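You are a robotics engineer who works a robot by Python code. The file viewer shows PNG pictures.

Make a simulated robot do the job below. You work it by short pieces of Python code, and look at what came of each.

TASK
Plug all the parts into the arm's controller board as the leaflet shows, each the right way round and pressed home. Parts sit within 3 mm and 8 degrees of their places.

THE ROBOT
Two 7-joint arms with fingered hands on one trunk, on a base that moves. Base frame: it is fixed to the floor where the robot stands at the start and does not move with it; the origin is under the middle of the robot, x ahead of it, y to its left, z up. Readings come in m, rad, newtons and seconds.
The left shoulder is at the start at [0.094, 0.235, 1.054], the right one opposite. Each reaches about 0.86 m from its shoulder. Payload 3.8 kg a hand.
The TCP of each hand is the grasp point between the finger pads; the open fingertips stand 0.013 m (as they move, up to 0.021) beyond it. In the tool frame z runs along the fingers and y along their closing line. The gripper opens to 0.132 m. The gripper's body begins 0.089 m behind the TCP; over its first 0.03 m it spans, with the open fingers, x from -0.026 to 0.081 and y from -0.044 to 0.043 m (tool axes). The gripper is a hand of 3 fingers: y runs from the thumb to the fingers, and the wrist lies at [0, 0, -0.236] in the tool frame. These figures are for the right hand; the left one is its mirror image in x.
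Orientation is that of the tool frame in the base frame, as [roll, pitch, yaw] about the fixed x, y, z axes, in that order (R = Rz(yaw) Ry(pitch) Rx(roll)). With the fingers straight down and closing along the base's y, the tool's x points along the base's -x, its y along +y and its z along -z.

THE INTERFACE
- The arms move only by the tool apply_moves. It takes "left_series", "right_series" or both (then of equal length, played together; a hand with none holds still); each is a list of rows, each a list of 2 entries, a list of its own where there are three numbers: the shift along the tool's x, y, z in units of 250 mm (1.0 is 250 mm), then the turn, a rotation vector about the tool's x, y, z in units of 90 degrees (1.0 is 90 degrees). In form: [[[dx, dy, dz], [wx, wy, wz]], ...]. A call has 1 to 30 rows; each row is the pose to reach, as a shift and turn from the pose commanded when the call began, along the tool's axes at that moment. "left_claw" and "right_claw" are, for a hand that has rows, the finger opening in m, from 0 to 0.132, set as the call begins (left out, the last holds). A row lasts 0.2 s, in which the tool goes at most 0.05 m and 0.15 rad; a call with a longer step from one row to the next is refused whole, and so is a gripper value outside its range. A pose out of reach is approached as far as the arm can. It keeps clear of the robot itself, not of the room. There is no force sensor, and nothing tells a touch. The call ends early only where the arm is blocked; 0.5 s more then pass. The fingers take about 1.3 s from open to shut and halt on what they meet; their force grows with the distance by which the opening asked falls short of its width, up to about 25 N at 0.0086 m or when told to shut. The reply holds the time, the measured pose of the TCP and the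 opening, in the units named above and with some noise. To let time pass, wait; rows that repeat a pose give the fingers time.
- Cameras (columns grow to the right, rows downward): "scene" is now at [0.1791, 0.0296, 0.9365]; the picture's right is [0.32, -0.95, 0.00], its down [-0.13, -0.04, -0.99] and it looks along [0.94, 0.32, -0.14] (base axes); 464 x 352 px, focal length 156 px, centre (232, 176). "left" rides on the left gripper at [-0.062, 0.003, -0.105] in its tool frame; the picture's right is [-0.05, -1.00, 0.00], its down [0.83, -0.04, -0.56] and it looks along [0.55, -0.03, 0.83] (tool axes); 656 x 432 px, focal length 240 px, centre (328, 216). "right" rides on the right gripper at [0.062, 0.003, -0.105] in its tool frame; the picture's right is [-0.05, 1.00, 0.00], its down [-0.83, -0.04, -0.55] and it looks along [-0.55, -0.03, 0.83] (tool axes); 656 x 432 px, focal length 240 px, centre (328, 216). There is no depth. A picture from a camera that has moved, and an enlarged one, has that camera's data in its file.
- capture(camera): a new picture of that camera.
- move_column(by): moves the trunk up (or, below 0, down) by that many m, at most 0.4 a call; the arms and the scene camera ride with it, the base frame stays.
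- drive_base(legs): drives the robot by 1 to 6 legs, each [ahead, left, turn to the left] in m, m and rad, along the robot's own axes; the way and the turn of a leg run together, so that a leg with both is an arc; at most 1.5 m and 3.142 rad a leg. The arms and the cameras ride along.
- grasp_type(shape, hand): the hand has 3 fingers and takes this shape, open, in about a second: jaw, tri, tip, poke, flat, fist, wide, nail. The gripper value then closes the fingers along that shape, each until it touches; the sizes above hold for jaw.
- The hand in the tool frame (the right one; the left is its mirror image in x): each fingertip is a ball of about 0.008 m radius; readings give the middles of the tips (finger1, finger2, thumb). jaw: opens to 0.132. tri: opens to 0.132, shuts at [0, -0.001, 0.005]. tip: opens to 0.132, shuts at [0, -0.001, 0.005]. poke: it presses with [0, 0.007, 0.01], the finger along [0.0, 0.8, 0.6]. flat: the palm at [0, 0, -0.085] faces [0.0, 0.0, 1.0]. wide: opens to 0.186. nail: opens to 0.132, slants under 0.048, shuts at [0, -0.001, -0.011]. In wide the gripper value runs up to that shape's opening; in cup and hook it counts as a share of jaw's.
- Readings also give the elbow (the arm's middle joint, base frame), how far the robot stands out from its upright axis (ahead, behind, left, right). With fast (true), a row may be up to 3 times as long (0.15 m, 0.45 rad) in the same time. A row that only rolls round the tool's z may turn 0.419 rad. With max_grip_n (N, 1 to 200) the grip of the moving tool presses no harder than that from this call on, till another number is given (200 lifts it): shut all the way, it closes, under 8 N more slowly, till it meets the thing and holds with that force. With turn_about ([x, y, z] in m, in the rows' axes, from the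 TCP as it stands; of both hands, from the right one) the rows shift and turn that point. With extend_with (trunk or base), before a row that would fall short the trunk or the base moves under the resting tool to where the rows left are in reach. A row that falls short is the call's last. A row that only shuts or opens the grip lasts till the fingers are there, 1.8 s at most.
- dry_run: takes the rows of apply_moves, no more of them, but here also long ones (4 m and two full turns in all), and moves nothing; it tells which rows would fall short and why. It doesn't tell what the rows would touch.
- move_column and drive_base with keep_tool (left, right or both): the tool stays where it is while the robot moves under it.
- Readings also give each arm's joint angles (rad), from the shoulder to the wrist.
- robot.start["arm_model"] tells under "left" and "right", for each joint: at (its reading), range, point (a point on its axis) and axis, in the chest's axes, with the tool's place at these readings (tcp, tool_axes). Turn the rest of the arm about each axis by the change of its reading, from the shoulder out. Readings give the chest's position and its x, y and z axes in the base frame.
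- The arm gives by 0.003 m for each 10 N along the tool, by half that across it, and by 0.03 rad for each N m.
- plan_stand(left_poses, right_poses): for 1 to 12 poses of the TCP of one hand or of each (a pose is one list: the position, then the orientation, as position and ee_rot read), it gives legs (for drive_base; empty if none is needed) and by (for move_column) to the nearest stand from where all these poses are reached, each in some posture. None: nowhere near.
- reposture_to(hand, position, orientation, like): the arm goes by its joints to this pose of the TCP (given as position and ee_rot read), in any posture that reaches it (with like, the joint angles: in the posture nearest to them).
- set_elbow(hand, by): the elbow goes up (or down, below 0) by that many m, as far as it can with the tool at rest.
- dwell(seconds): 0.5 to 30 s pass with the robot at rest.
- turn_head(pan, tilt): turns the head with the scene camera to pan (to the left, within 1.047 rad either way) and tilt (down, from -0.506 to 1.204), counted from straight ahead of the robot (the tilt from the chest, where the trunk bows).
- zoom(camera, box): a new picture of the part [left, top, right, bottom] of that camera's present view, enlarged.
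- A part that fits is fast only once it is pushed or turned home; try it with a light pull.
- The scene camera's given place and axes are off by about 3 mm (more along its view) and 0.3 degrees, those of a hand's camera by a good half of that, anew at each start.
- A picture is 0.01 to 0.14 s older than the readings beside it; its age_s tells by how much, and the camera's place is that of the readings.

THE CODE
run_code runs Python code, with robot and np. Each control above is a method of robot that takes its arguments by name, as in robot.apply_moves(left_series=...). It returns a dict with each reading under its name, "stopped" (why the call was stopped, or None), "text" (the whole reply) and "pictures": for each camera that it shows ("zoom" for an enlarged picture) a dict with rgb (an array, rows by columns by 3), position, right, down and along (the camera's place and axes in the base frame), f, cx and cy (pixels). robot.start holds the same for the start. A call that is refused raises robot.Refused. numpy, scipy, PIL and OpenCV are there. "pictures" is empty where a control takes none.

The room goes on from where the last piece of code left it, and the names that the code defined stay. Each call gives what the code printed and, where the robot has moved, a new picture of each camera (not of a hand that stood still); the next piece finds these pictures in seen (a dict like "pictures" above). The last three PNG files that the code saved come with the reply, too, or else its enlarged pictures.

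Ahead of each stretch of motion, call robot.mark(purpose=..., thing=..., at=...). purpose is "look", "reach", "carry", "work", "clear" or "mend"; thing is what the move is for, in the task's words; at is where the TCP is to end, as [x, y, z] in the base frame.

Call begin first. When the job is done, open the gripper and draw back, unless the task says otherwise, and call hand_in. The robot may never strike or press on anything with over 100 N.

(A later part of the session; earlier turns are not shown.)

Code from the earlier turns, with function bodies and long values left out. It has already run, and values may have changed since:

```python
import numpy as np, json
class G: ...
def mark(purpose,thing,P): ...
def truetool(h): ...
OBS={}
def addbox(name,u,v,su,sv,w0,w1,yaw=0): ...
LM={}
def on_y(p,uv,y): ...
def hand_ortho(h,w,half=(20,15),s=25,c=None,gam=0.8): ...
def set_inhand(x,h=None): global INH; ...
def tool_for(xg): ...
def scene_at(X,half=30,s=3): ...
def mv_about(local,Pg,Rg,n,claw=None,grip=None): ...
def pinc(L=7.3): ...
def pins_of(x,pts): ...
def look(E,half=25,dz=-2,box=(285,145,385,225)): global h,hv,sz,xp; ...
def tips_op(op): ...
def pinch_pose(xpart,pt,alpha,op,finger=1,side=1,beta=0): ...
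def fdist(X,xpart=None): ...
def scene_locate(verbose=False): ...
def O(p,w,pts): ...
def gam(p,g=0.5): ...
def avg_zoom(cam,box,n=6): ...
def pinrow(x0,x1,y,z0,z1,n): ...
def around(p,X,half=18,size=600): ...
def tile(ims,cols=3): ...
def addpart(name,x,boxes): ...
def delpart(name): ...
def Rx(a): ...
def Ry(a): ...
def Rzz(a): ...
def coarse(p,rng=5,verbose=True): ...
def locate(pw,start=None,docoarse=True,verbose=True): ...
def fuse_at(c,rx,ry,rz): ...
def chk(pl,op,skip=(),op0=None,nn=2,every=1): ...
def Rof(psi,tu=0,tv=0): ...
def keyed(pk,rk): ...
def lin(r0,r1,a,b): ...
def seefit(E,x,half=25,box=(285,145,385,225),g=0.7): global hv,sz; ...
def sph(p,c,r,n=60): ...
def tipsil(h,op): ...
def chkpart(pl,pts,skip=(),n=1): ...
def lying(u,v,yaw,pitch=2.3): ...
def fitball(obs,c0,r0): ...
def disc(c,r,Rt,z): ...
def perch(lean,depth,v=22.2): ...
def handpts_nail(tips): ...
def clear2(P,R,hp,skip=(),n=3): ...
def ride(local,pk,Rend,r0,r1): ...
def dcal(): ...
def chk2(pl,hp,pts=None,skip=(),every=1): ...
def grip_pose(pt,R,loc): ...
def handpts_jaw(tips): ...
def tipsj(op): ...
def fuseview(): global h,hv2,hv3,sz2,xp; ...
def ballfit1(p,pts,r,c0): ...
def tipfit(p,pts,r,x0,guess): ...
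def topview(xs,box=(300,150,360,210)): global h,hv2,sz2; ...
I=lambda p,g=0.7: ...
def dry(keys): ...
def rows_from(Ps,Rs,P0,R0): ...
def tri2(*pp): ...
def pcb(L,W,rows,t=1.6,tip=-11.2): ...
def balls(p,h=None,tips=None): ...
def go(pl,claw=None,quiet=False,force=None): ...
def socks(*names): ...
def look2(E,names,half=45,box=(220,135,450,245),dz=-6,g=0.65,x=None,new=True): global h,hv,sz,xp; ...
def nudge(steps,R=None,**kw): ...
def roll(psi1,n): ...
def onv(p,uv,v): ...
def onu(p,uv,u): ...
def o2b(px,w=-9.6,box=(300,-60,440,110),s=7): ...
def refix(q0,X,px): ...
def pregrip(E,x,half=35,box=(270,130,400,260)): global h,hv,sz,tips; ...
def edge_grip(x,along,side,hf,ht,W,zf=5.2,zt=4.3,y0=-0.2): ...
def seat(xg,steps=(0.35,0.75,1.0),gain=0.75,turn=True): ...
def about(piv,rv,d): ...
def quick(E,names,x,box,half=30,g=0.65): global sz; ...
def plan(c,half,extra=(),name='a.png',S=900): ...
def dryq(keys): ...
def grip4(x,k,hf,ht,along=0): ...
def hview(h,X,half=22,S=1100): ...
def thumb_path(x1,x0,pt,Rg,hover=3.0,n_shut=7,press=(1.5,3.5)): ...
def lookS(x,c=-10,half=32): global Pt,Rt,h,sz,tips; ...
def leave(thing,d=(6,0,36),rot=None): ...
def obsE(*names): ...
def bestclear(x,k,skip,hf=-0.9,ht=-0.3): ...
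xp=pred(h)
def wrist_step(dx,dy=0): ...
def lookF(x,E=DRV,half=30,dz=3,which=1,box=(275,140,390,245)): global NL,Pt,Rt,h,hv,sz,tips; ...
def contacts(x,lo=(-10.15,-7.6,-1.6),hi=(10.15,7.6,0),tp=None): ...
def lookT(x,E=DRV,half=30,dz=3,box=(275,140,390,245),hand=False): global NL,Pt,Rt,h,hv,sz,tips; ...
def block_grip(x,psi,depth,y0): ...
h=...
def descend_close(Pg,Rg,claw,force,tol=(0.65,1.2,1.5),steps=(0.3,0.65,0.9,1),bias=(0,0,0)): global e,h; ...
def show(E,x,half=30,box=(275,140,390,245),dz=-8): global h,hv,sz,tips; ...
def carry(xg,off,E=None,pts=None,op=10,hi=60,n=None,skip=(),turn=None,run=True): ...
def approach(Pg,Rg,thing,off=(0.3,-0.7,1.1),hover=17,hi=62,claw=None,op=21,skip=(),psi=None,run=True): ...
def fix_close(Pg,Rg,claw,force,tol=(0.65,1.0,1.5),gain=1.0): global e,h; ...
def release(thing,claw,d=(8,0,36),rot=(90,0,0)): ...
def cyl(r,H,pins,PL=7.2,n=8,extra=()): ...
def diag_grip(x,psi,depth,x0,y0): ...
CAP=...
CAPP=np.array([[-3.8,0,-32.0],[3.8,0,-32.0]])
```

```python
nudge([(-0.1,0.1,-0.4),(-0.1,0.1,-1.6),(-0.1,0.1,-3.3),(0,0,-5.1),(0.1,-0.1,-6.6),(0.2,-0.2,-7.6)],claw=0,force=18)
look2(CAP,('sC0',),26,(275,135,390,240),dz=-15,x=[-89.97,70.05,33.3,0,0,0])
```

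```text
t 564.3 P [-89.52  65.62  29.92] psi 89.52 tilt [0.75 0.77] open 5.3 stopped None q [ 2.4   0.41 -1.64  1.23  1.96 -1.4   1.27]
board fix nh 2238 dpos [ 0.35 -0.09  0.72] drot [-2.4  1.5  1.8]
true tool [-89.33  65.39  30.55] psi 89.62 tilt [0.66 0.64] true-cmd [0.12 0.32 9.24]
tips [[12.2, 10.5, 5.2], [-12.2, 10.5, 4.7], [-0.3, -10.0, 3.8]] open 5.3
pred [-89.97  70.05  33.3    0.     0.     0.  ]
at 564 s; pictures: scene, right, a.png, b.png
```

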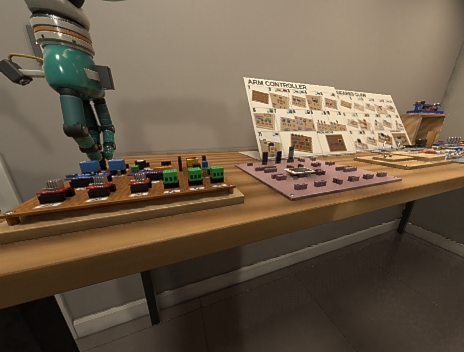

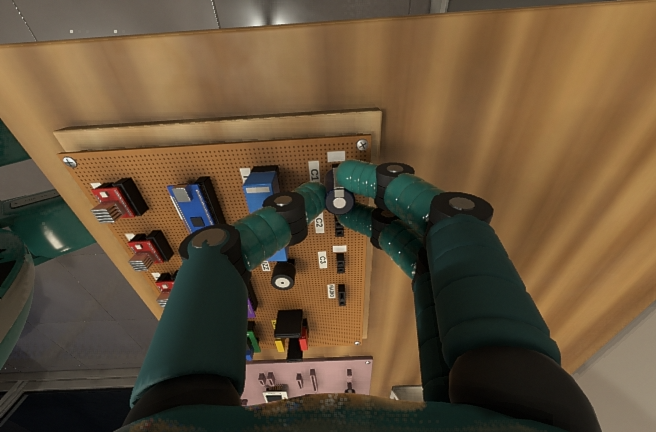

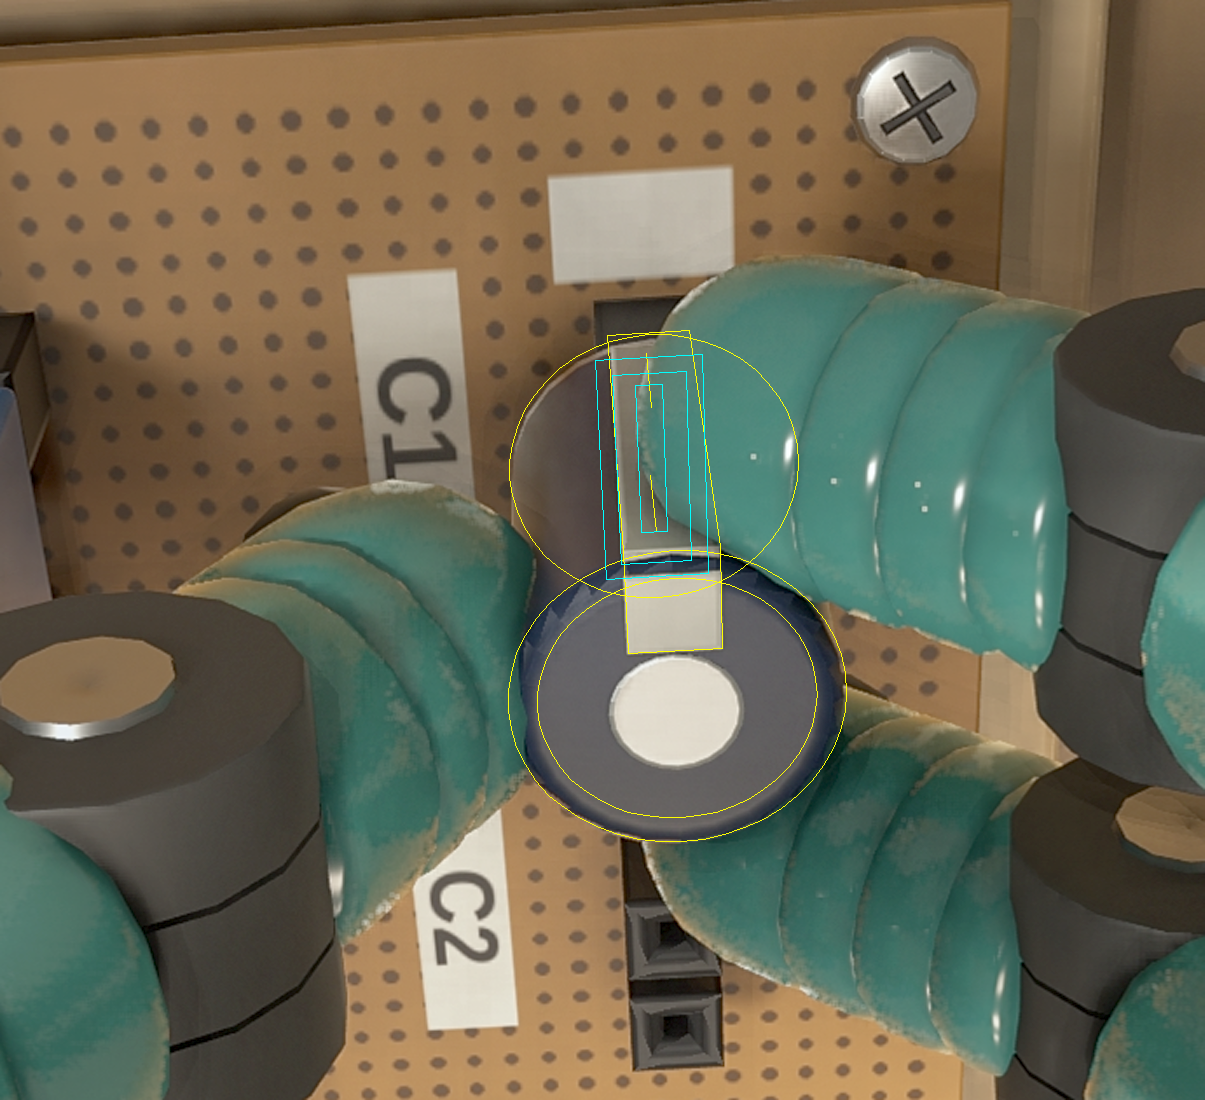

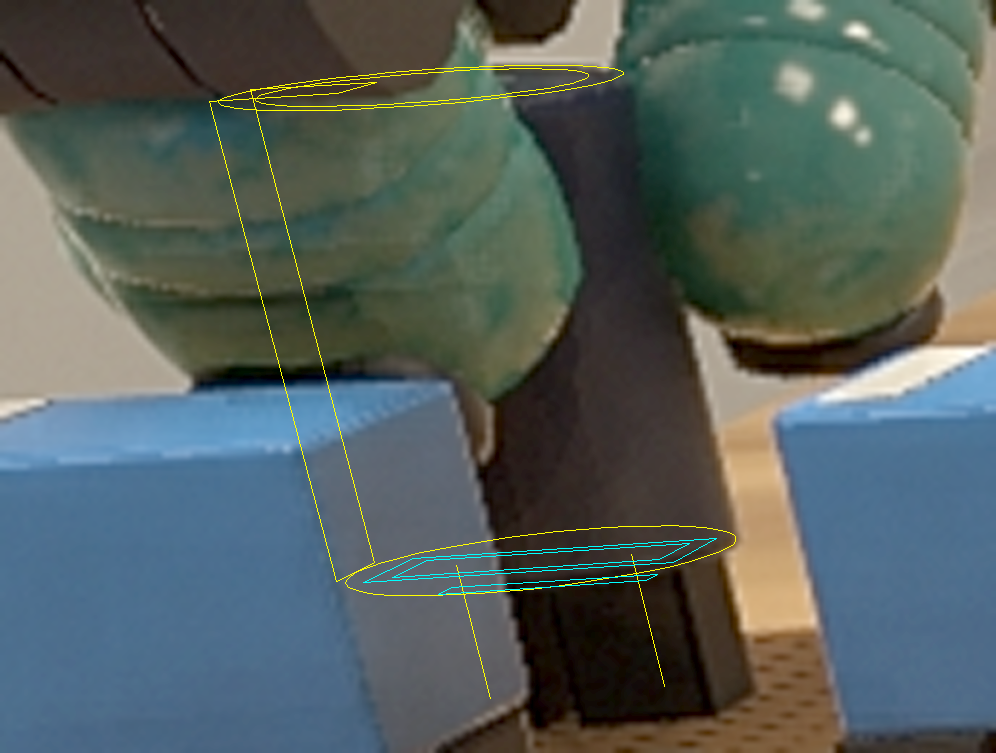

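```python
nudge([(-0.2,0.3,3),(-0.4,0.6,6.2),(-0.6,0.9,8.7)])
look2(CAP,('sC0',),26,(275,135,390,240),dz=-15,x=[-89.97,70.05,33.3,0,0,0])
Pt,Rt=truetool(h)
for op in (14,19): print(op,clear2(Pt,Rt,handpts_jaw(tipsj(op)),n=3))
```

```text
t 565.3 P [-89.76  67.61  31.12] psi 89.57 tilt [0.98 0.37] open 5.4 stopped None q [ 2.4   0.41 -1.64  1.22  1.96 -1.42  1.26]
board fix nh 2233 dpos [ 0.56 -1.35  0.46] drot [-1.7  0.5  1.7]
true tool [-89.25  66.18  31.55] psi 89.67 tilt [0.95 0.27] true-cmd [0.8  0.2  1.53]
tips [[12.2, 10.5, 5.2], [-12.2, 10.5, 4.7], [-0.3, -10.0, 3.8]] open 5.4
pred [-89.97  70.05  33.3    0.     0.     0.  ]
14 [(5.6, 'K1', 'thn'), (12.3, 'sC0', 'f1n'), (14.2, 'sK0a', 'thn')]
19 [(3.0, 'K1', 'thn'), (12.4, 'sK0a', 'thn'), (13.6, 'sC0', 'f1')]
at 565 s; pictures: scene, a.png, b.png
```

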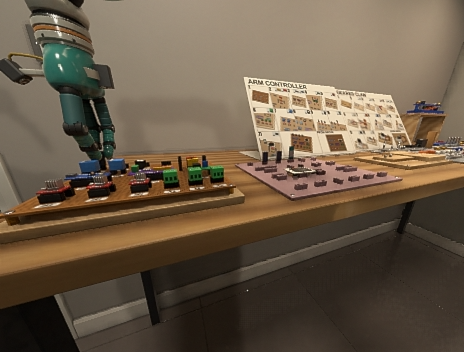

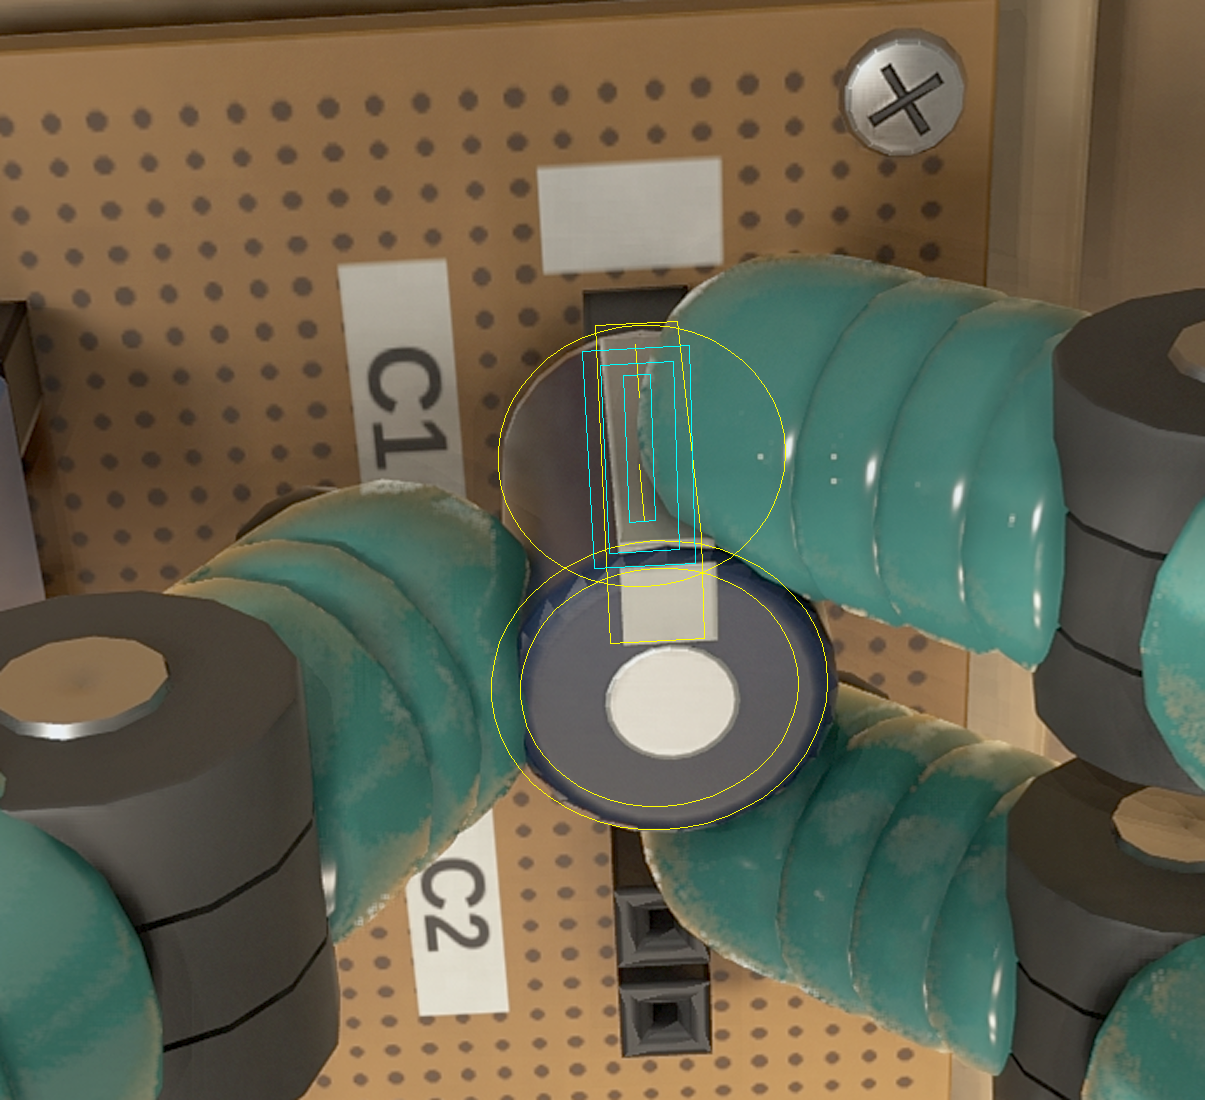

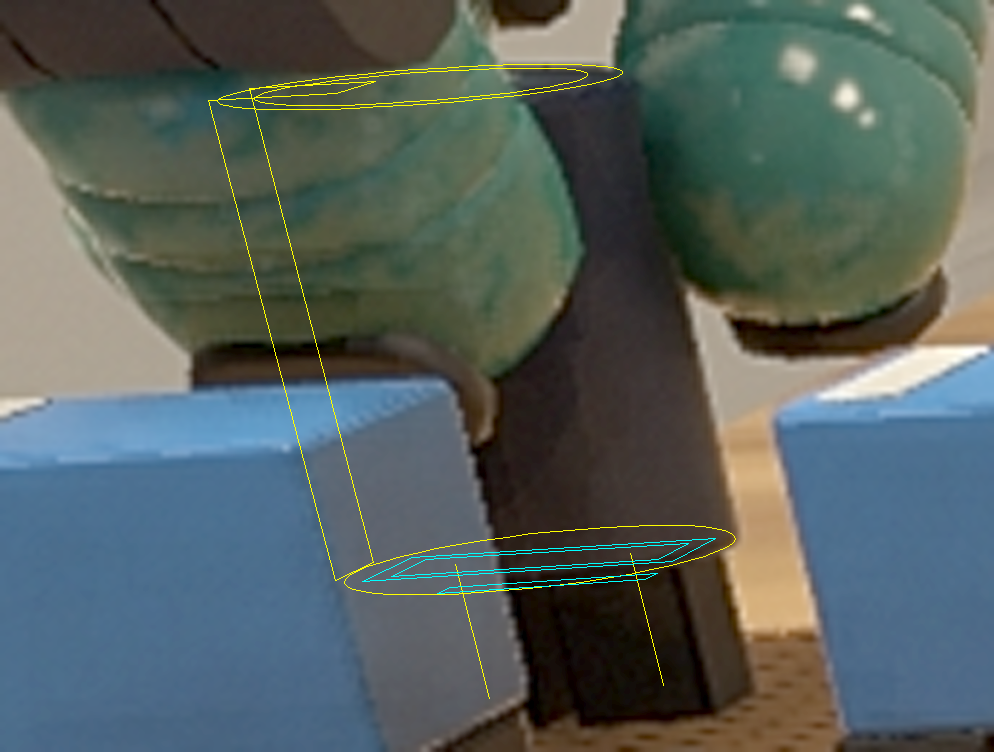

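```python
release('capacitor',18,d=(6,0,36))
addbox('C1',-90,70,16,16,8.5,33.5)
look2(CAP,('sC0',),30,(275,95,390,200),dz=-13,x=[-89.97,70.05,33.3,0,0,0])
import shutil;shutil.copy('b.png','c.png')
xC=np.array([257,77.25,15.3,0,0,0.]);Pg,Rg=block_grip(xC,90,5.5,3.3)
pl=approach(Pg,Rg,'capacitor',off=(0.5,-1.1,0.5),hover=17,op=18,hi=68)
pregrip(CAP,xC,half=30,box=(275,115,390,220))
```

```text
rows 5 max step 14.8 mm 0.012 rad
t 567.4 P [-82.32  66.87  68.32] psi 90.14 tilt [-0.17 -0.03] open 17.8 stopped None q [ 2.43  0.45 -1.61  1.23  2.   -1.46  1.24]
board fix nh 2563 dpos [-0.56 -1.39  1.22] drot [-0.9  1.   0.9]
true tool [-82.98  65.44  69.47] psi 90.19 tilt [-0.23 -0.08] true-cmd [ 1.07 -0.53  3.46]
tips [[12.4, 16.9, 5.7], [-11.9, 17.7, 4.5], [-0.5, -17.7, 3.1]] open 17.8
pred [-89.97  70.05  33.3    0.     0.     0.  ]
rows 13 max step 41.9 mm 0.000 rad
0 [-69.   65.8  71.5] [(23.9, 'C1', 'f1n'), (35.0, 'K2', 'thn')] 
3 [36.6 68.6 71.5] [(36.7, 'sdispL', 'thn'), (42.9, 'red', 'thn')] 
6 [156.2  71.8  69.3] [(62.3, 'board', 'f1n'), (69.9, 'sdispR', 'thn')] 
9 [242.8  74.1  53.5] [(24.1, 'cap1', 'f2n'), (41.2, 'cap2', 'f2n')] 
12 [257.6  74.5  34.5] [(7.8, 'cap1', 'f1'), (18.8, 'cap2', 'f2')] 
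every row is in reach
right fingertips at the last pose, as now bent (base frame): [[0.724, 0.167, 0.871], [0.72, 0.144,
t 570.3 P [256.57  75.17  32.12] psi 90.03 tilt [-0.06 -0.15] open 17.8 stopped None q [ 2.28  1.36 -1.71  1.79  1.86 -1.4   0.86]
tray fix 8 adj [ 1.5  -1.47 -0.56  0.5   2.13  2.91] res {} rms 0.06
true tool [257.85  73.93  31.43] psi 90.19 tilt [-0.18 -0.12] true-cmd [ 1.35 -1.12  0.43]
open 17.8 [[12.4, 16.9, 5.7], [-11.9, 17.7, 4.5], [-0.5, -17.7, 3.1]] 
tips in part frame [[-11.62, 13.53, 10.43], [12.68, 14.41, 11.55], [1.4, -21.03, 13.06]]
at 570 s; pictures: scene, right, c.png, a.png, b.png
```

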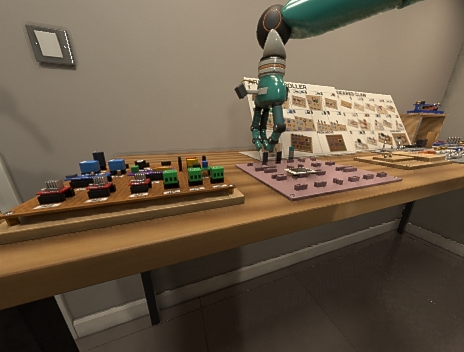

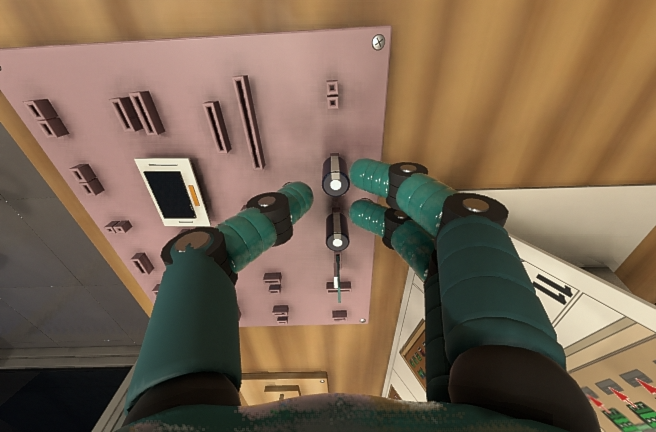

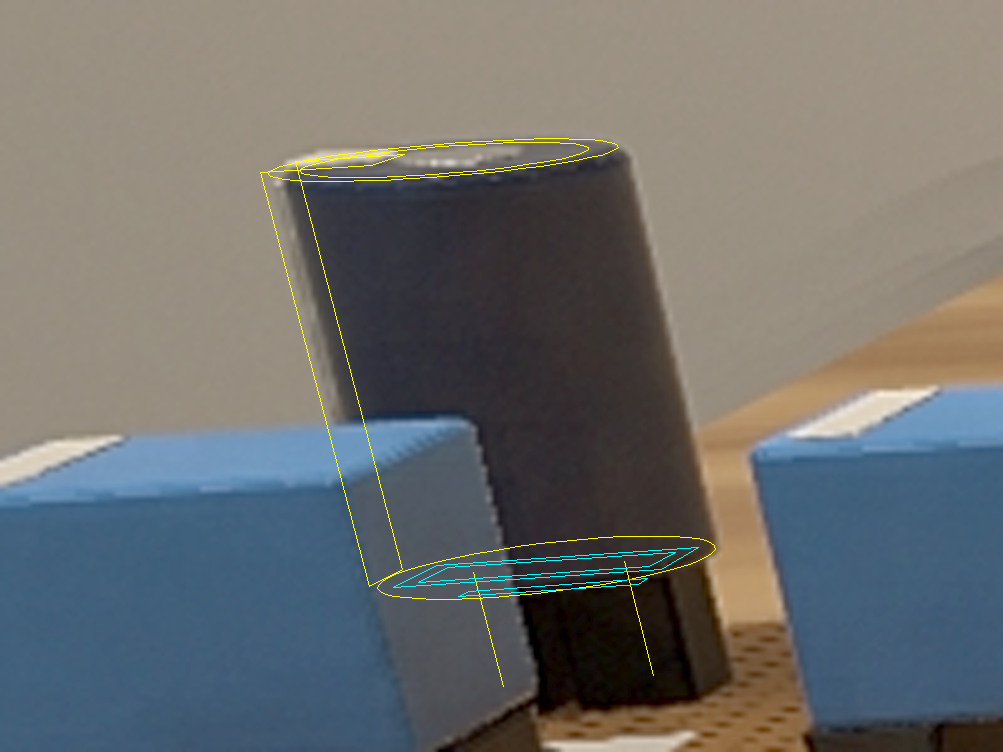

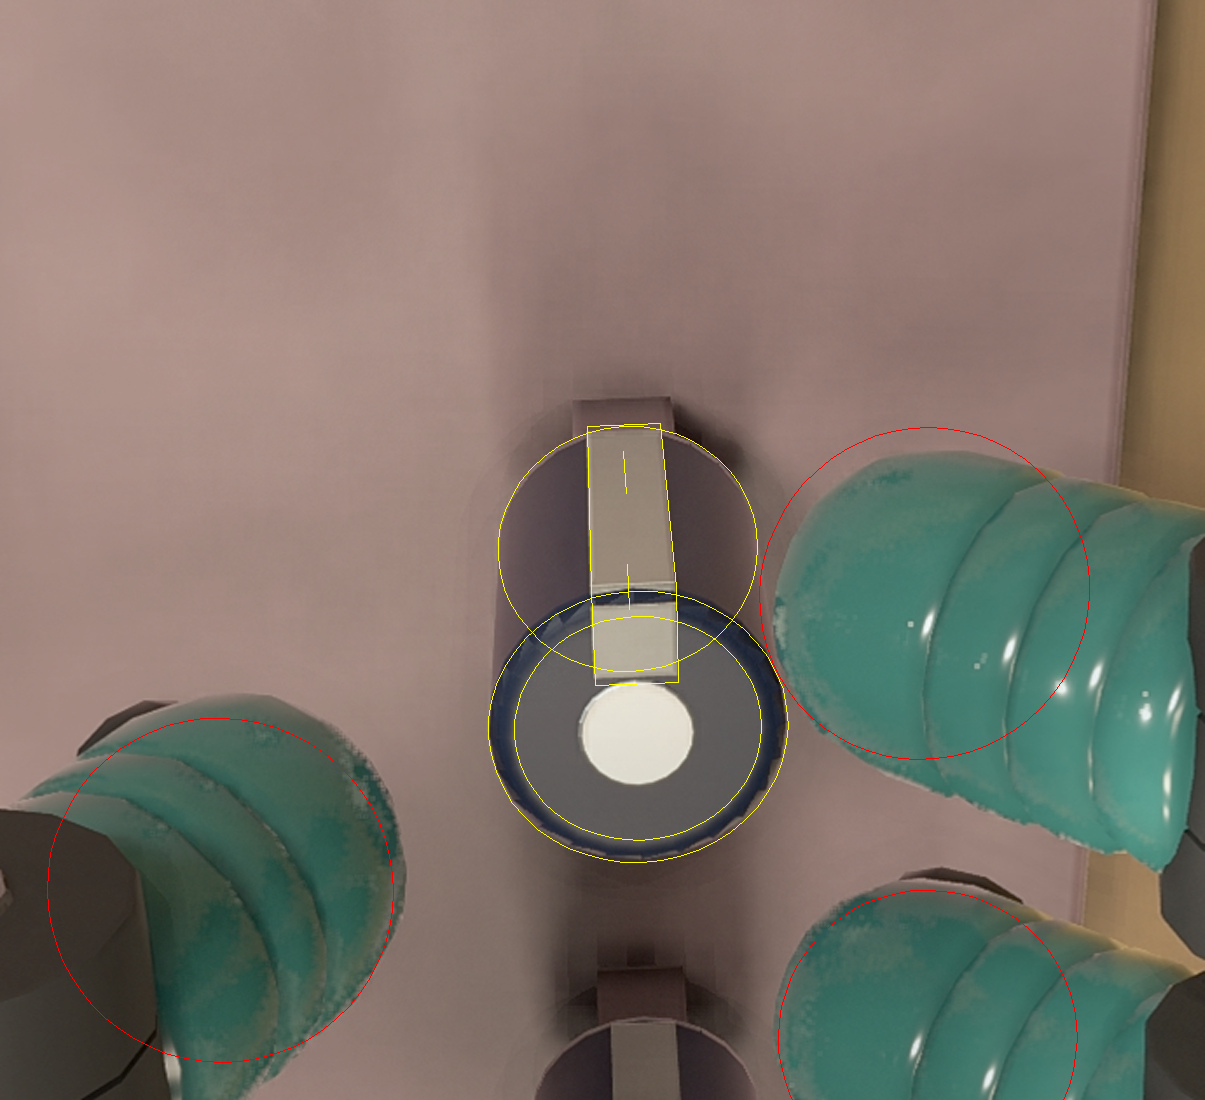

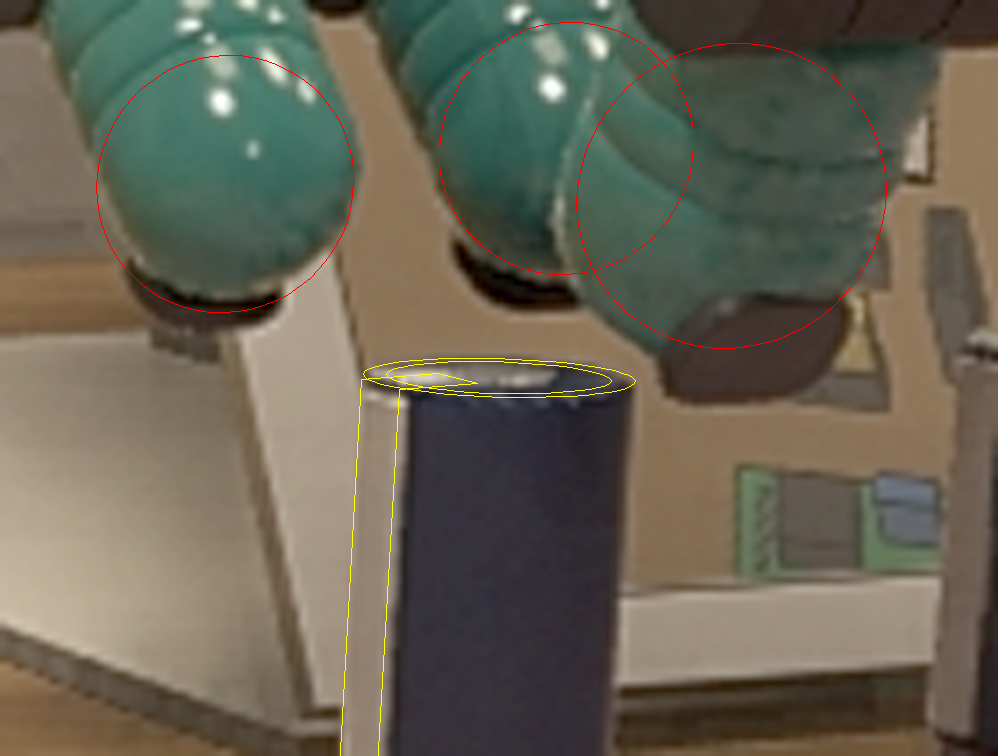

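```python
OBS.pop('cap1',None)
ok=descend_close(Pg,Rg,0.5,6,tol=(0.75,1.1,1.5),bias=(0.4,0.1,-0.3));print(ok)
if ok: LM.pop('cap1',None)
pregrip(CAP,xC,half=30,box=(275,135,390,240))
```

```text
move [ -0.45   0.12 -17.23]
t 571.4 P [256.67  75.19  15.32] psi 89.51 tilt [-0.17 -0.09] open 17.8 stopped None q [ 2.25  1.35 -1.71  1.8   1.84 -1.36  0.88]
tray fix 8 adj [ 0.46 -1.07 -0.7   0.03  0.34  2.79] res {} rms 0.06
true tool [257.1   74.29  14.6 ] psi 89.67 tilt [-0.19 -0.09] true-cmd [ 1.05 -0.88  0.82]
err in tool axes [-0.1   0.34 -0.1 ]
t 573.0 P [256.65  75.29  15.52] psi 89.51 tilt [-0.17  0.04] open 6.9 stopped None q [ 2.25  1.35 -1.71  1.8   1.84 -1.36  0.88]
True
tray fix 7 adj [ 0.49 -0.9  -0.72 -1.74  0.55  3.07] res {} rms 0.05
true tool [257.09  74.39  14.76] psi 89.69 tilt [-0.2  -0.07] true-cmd [ 1.04 -0.78  0.99]
open 6.9 [[12.3, 11.1, 4.5], [-12.4, 11.5, 4.4], [-0.5, -12.3, 3.8]] 
tips in part frame [[-12.16, 8.31, -5.0], [12.54, 8.57, -4.99], [0.51, -15.16, -4.32]]
at 573 s; pictures: scene, right, a.png, b.png
```

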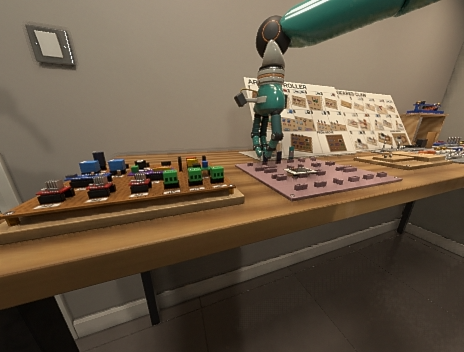

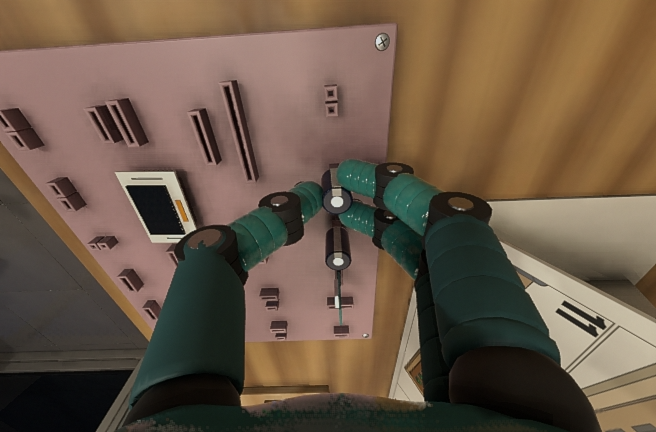

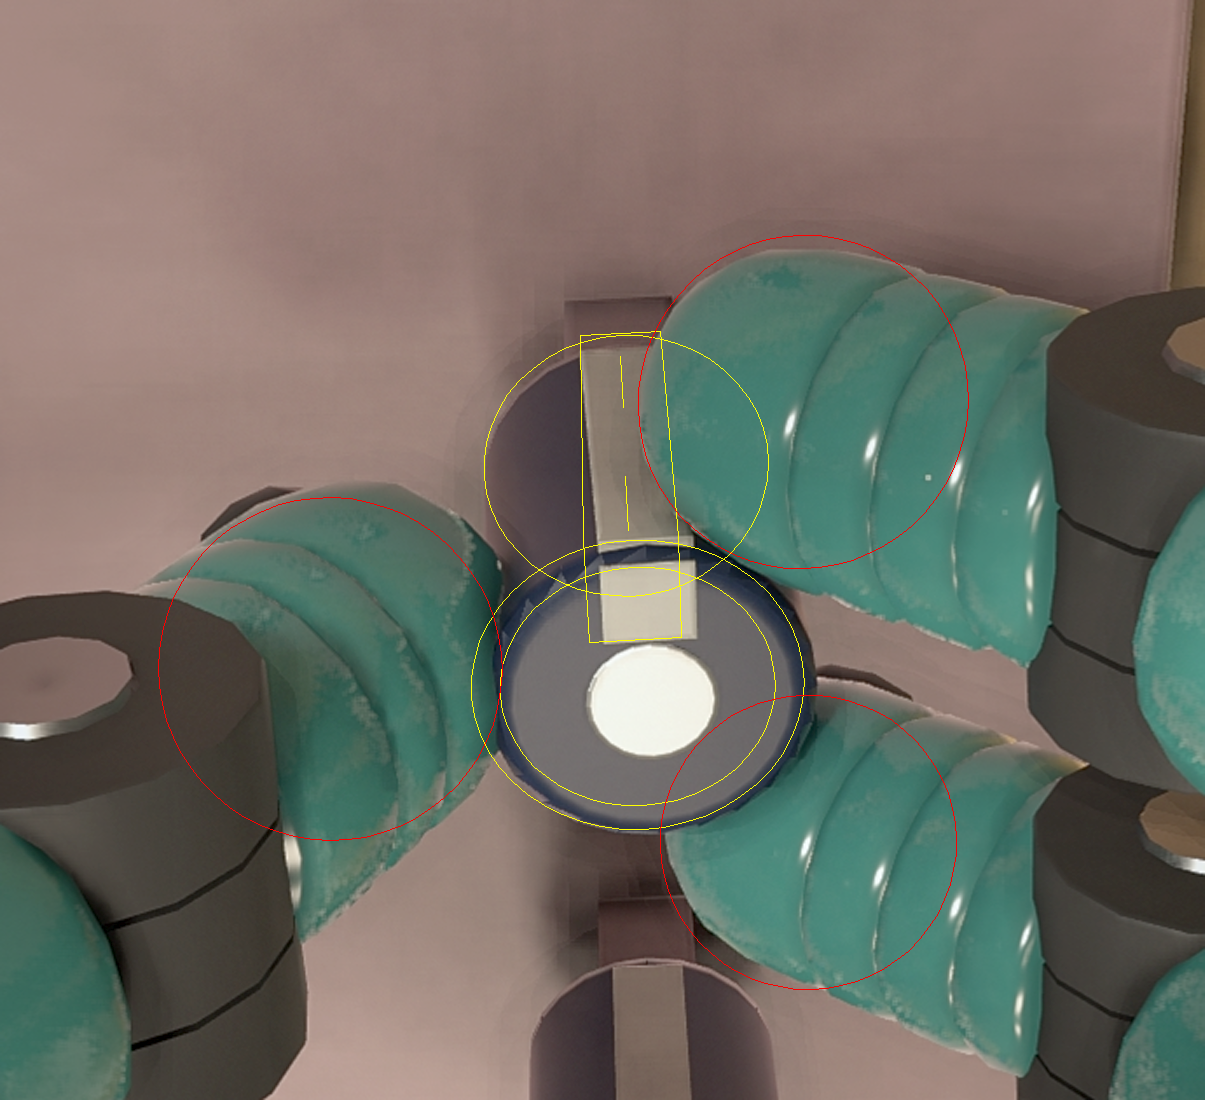

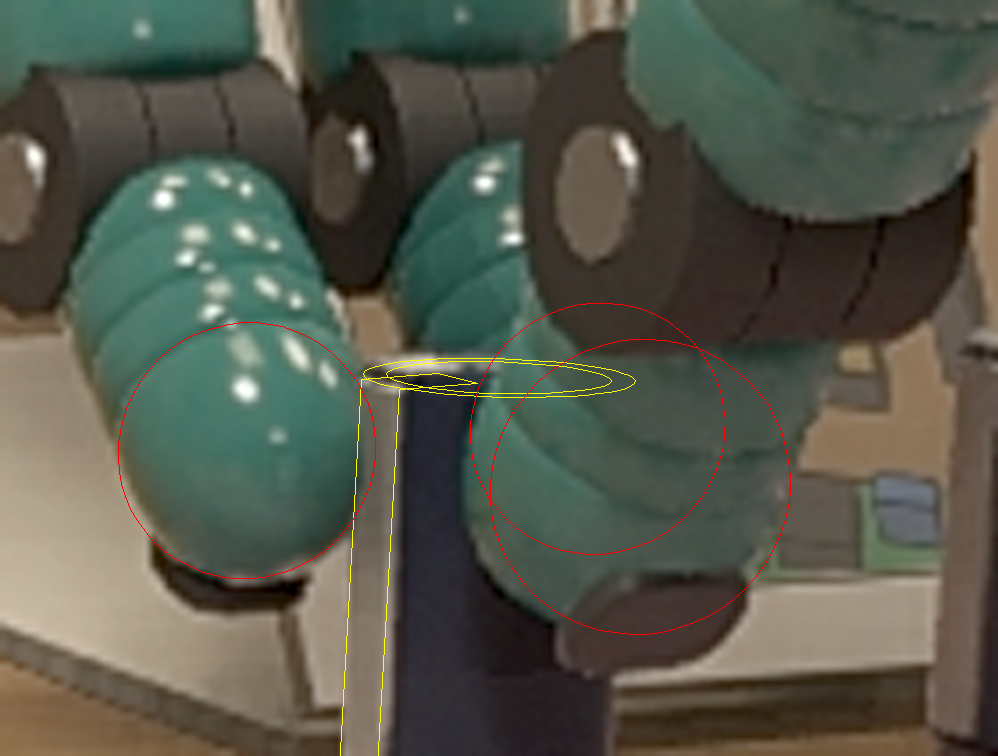

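```python
set_inhand([257.0,77.9,16.0,-1.4,-0.5,0.5],h)
mark('carry','capacitor',[-54,66,39])
nudge([(0,0,2),(0,0,6),(0,0,11),(0,0,15)])
x=show(CAP,None,half=28,dz=-16,box=(275,135,390,240))
```

```text
in hand [ 0.11  3.5  -1.24]
t 574.2 P [256.23  75.93  29.62] psi 89.51 tilt [-0.17  0.04] open 6.9 stopped None q [ 2.27  1.35 -1.7   1.79  1.85 -1.4   0.88]
tray fix 7 adj [ 0.74 -1.35  0.6  -1.35  0.4   3.45] res {} rms 0.05
true tool [256.94  74.64  30.2 ] psi 89.71 tilt [-0.19 -0.04] true-cmd [ 0.89 -0.53  1.42]
open 6.9 [[12.3, 11.1, 4.5], [-12.4, 11.5, 4.4], [-0.5, -12.3, 3.8]]
drawn at [256.85  78.15  31.43  -1.38  -0.51   0.52]
at 574 s; pictures: scene, right, a.png, b.png
```

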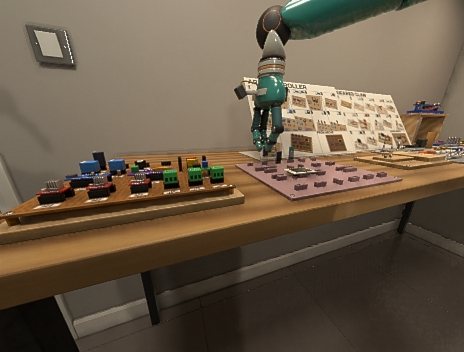

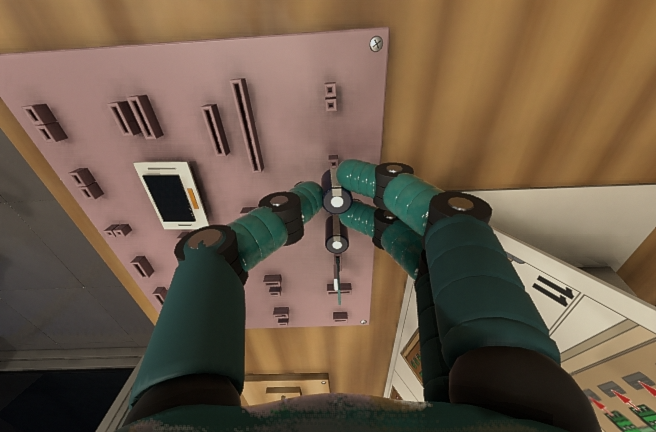

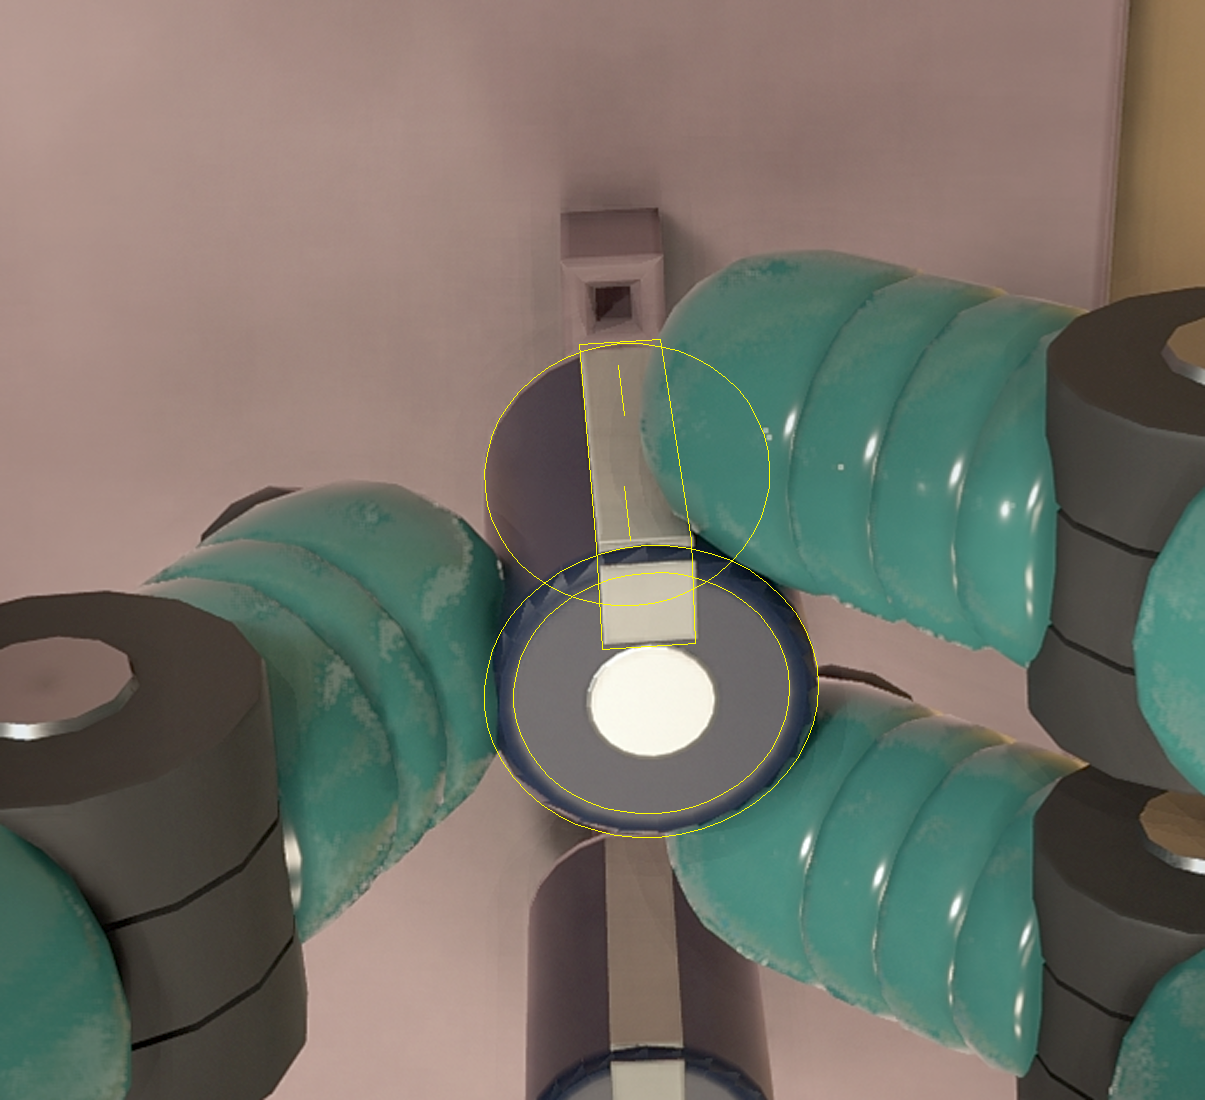

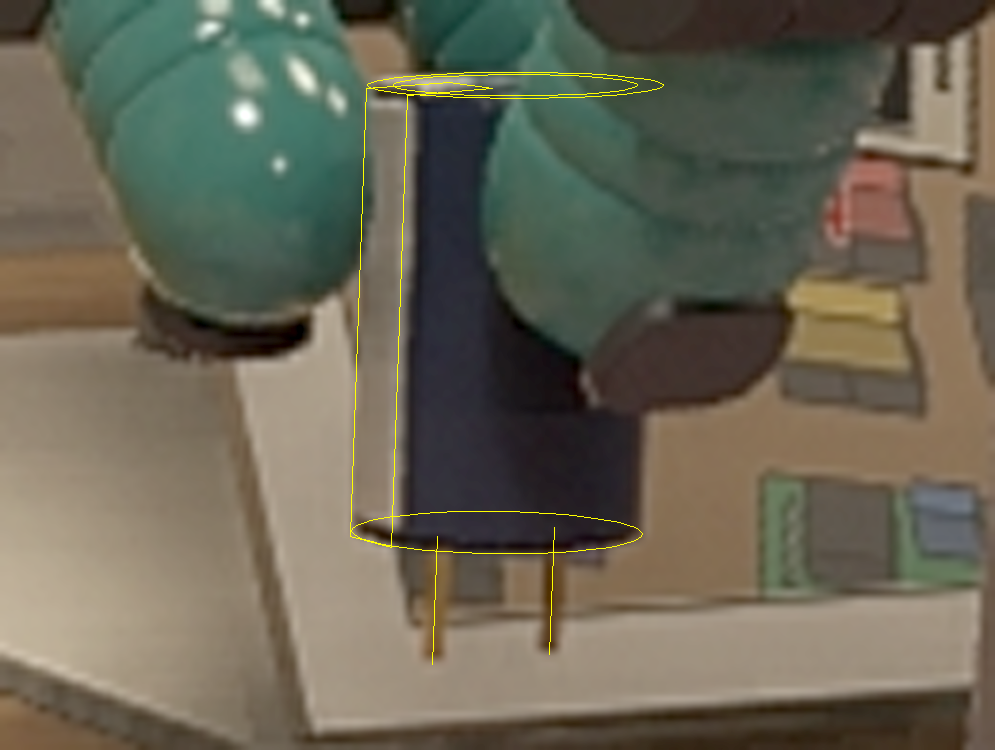

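```python
addbox('hC1',257,77.25,13.5,6,-18.2,-9.6)
set_inhand(x+[0,0,0,0.5,0,0],h)
xg=np.array([-53.97,70.05,45,0,0,0.]);Pg,Rg=tool_for(xg)
print(clear2(Pg-[0,1,14],Rg,handpts_jaw(tipsj(6)),n=4))
pl=carry(xg,[0.9,-0.8,2.4],pts=list(CAPP),op=6,hi=68)
look2(CAP,('sC1',),26,(275,135,390,240),dz=-21)
```

```text
in hand [ 0.11  3.5  -1.24]
[(6.5, 'K2', 'thd'), (8.6, 'sC1', 'f2n'), (8.8, 'C1', 'f1'), (14.7, 'board', 'thn')]
rows 19 max step 35.7 mm 0.002 rad
0 [255.8  74.6  36. ] [(20.2, 'cap2', 'f2n'), (31.6, 'hC1', 'f2n')] (14.8, 'hC1')
3 [230.   74.   59.1] [(53.9, 'cap2', 'f2n'), (54.2, 'hC0', 'f1n')] (38.2, 'hC0')
6 [157.6  72.1  67.7] [(61.6, 'board', 'f1n'), (72.0, 'sdispR', 'thn')] (55.9, 'board')
9 [58.1 69.6 69.1] [(38.2, 'sdispL', 'thn'), (38.7, 'red', 'thn')] (38.4, 'board')
12 [-28.9  67.5  65.4] [(33.6, 'K2', 'thn'), (34.3, 'BZ', 'thn')] (26.2, 'sC2')
15 [-52.9  66.9  53.7] [(15.0, 'C1', 'f1n'), (22.3, 'K2', 'thn')] (14.5, 'sC1')
18 [-53.9  66.8  42.7] [(9.4, 'C1', 'f1'), (14.5, 'K2', 'thn')] (3.5, 'sC1')
every row is in reach
right fingertips at the last pose, as now bent (base frame): [[0.764, 0.476, 0.883], [0.761, 0.452
t 578.3 P [-53.65  68.31  42.92] psi 89.10 tilt [-0.85  0.73] open 6.9 stopped None q [ 2.39  0.55 -1.63  1.37  1.95 -1.39  1.29]
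board fix nh 2466 dpos [-0.18 -1.34  0.82] drot [-1.1  1.3  1.1]
true tool [-53.96  66.92  43.66] psi 89.16 tilt [-0.92  0.67] true-cmd [ 0.86 -0.45  2.35]
tips [[12.3, 11.1, 4.5], [-12.4, 11.5, 4.4], [-0.5, -12.3, 3.8]] open 6.9
pred [-54.01  70.41  44.94  -0.17   0.22  -0.03]
at 578 s; pictures: scene, right, a.png, b.png
```

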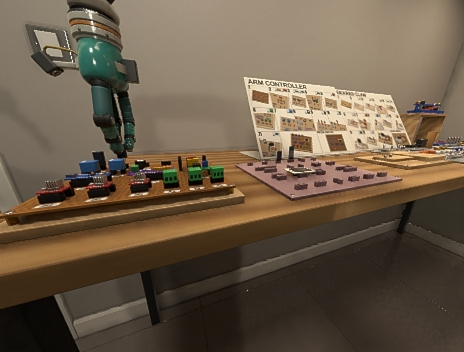

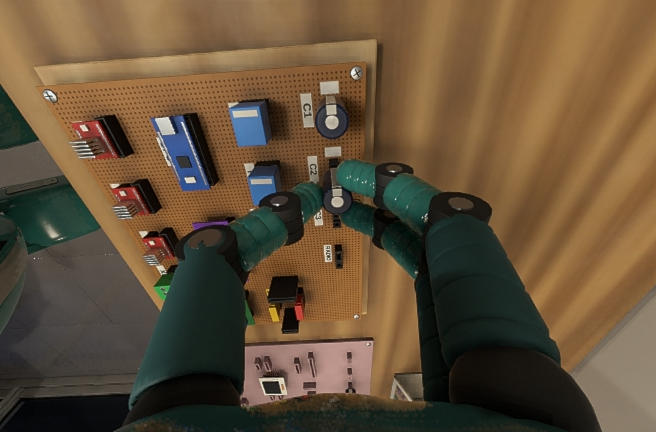

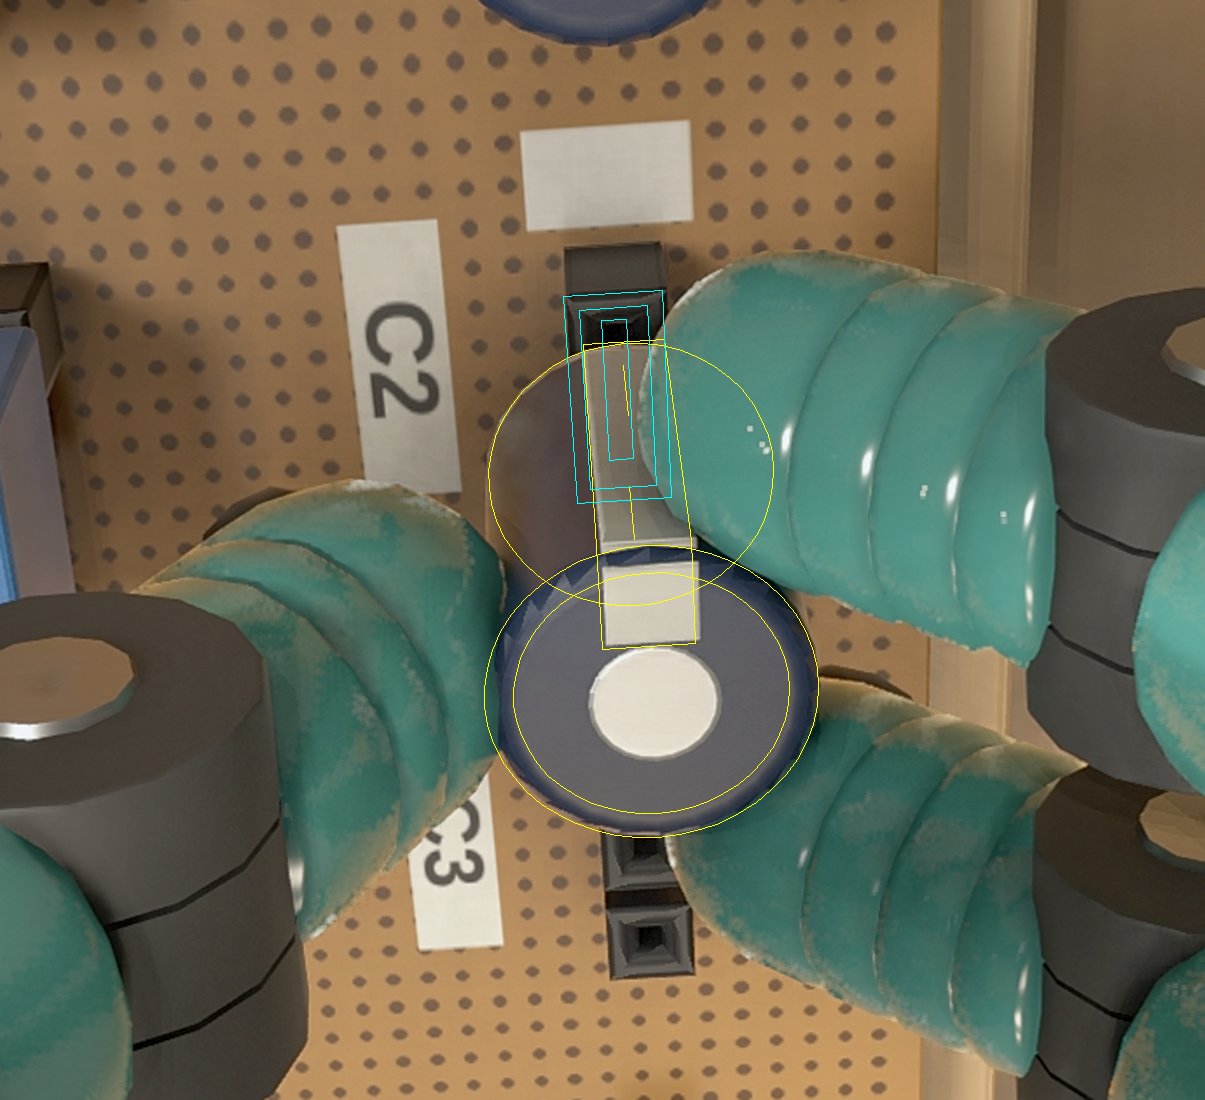

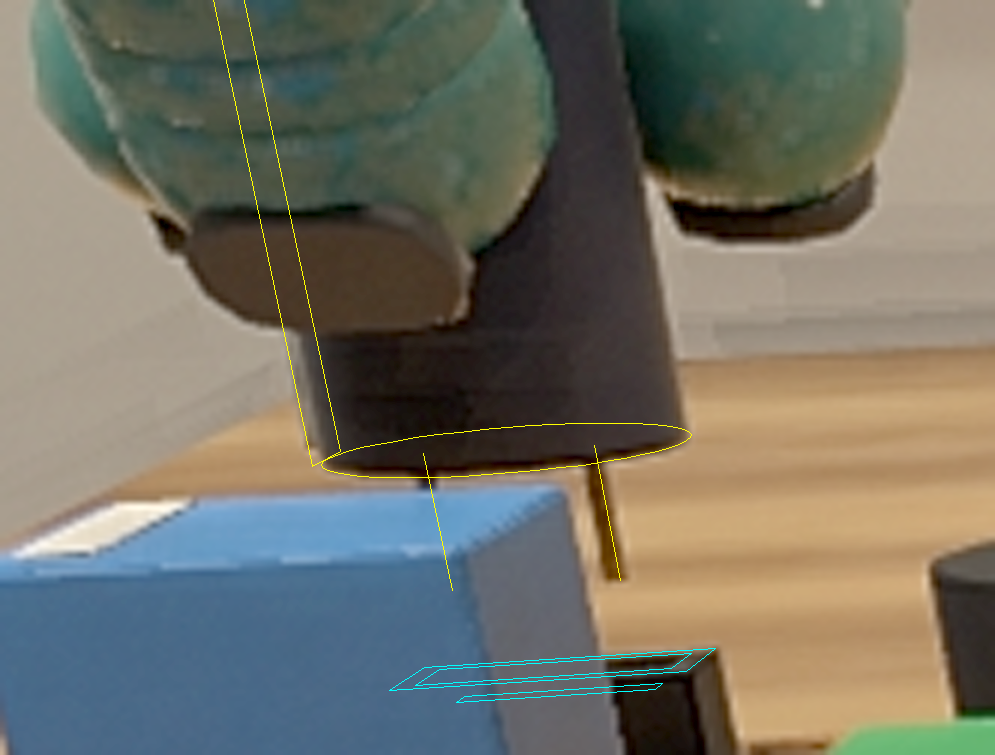

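```python
set_inhand(xp+[-0.05,0.1,0,-0.2,0.4,0],h)
nudge([(0.4,-0.25,-1.6),(0.4,-0.25,-4),(0.4,-0.25,-5.6)])
look2(CAP,('sC1',),26,(275,135,390,240),dz=-21)
```

```text
in hand [ 0.17  3.6  -1.24]
t 579.2 P [-54.6   68.55  38.62] psi 89.10 tilt [-0.96  0.74] open 6.9 stopped None q [ 2.38  0.55 -1.63  1.38  1.94 -1.38  1.29]
board fix nh 2462 dpos [ 0.67 -1.45 -0.27] drot [-1.1  0.3  0.9]
true tool [-53.97  67.03  38.32] psi 89.15 tilt [-0.98  0.67] true-cmd [ 0.45 -0.09  2.61]
tips [[12.3, 11.1, 4.5], [-12.4, 11.5, 4.4], [-0.5, -12.3, 3.8]] open 6.9
pred [-54.06  70.62  39.6   -0.37   0.68  -0.04]
at 579 s; pictures: scene, right, a.png, b.png
```

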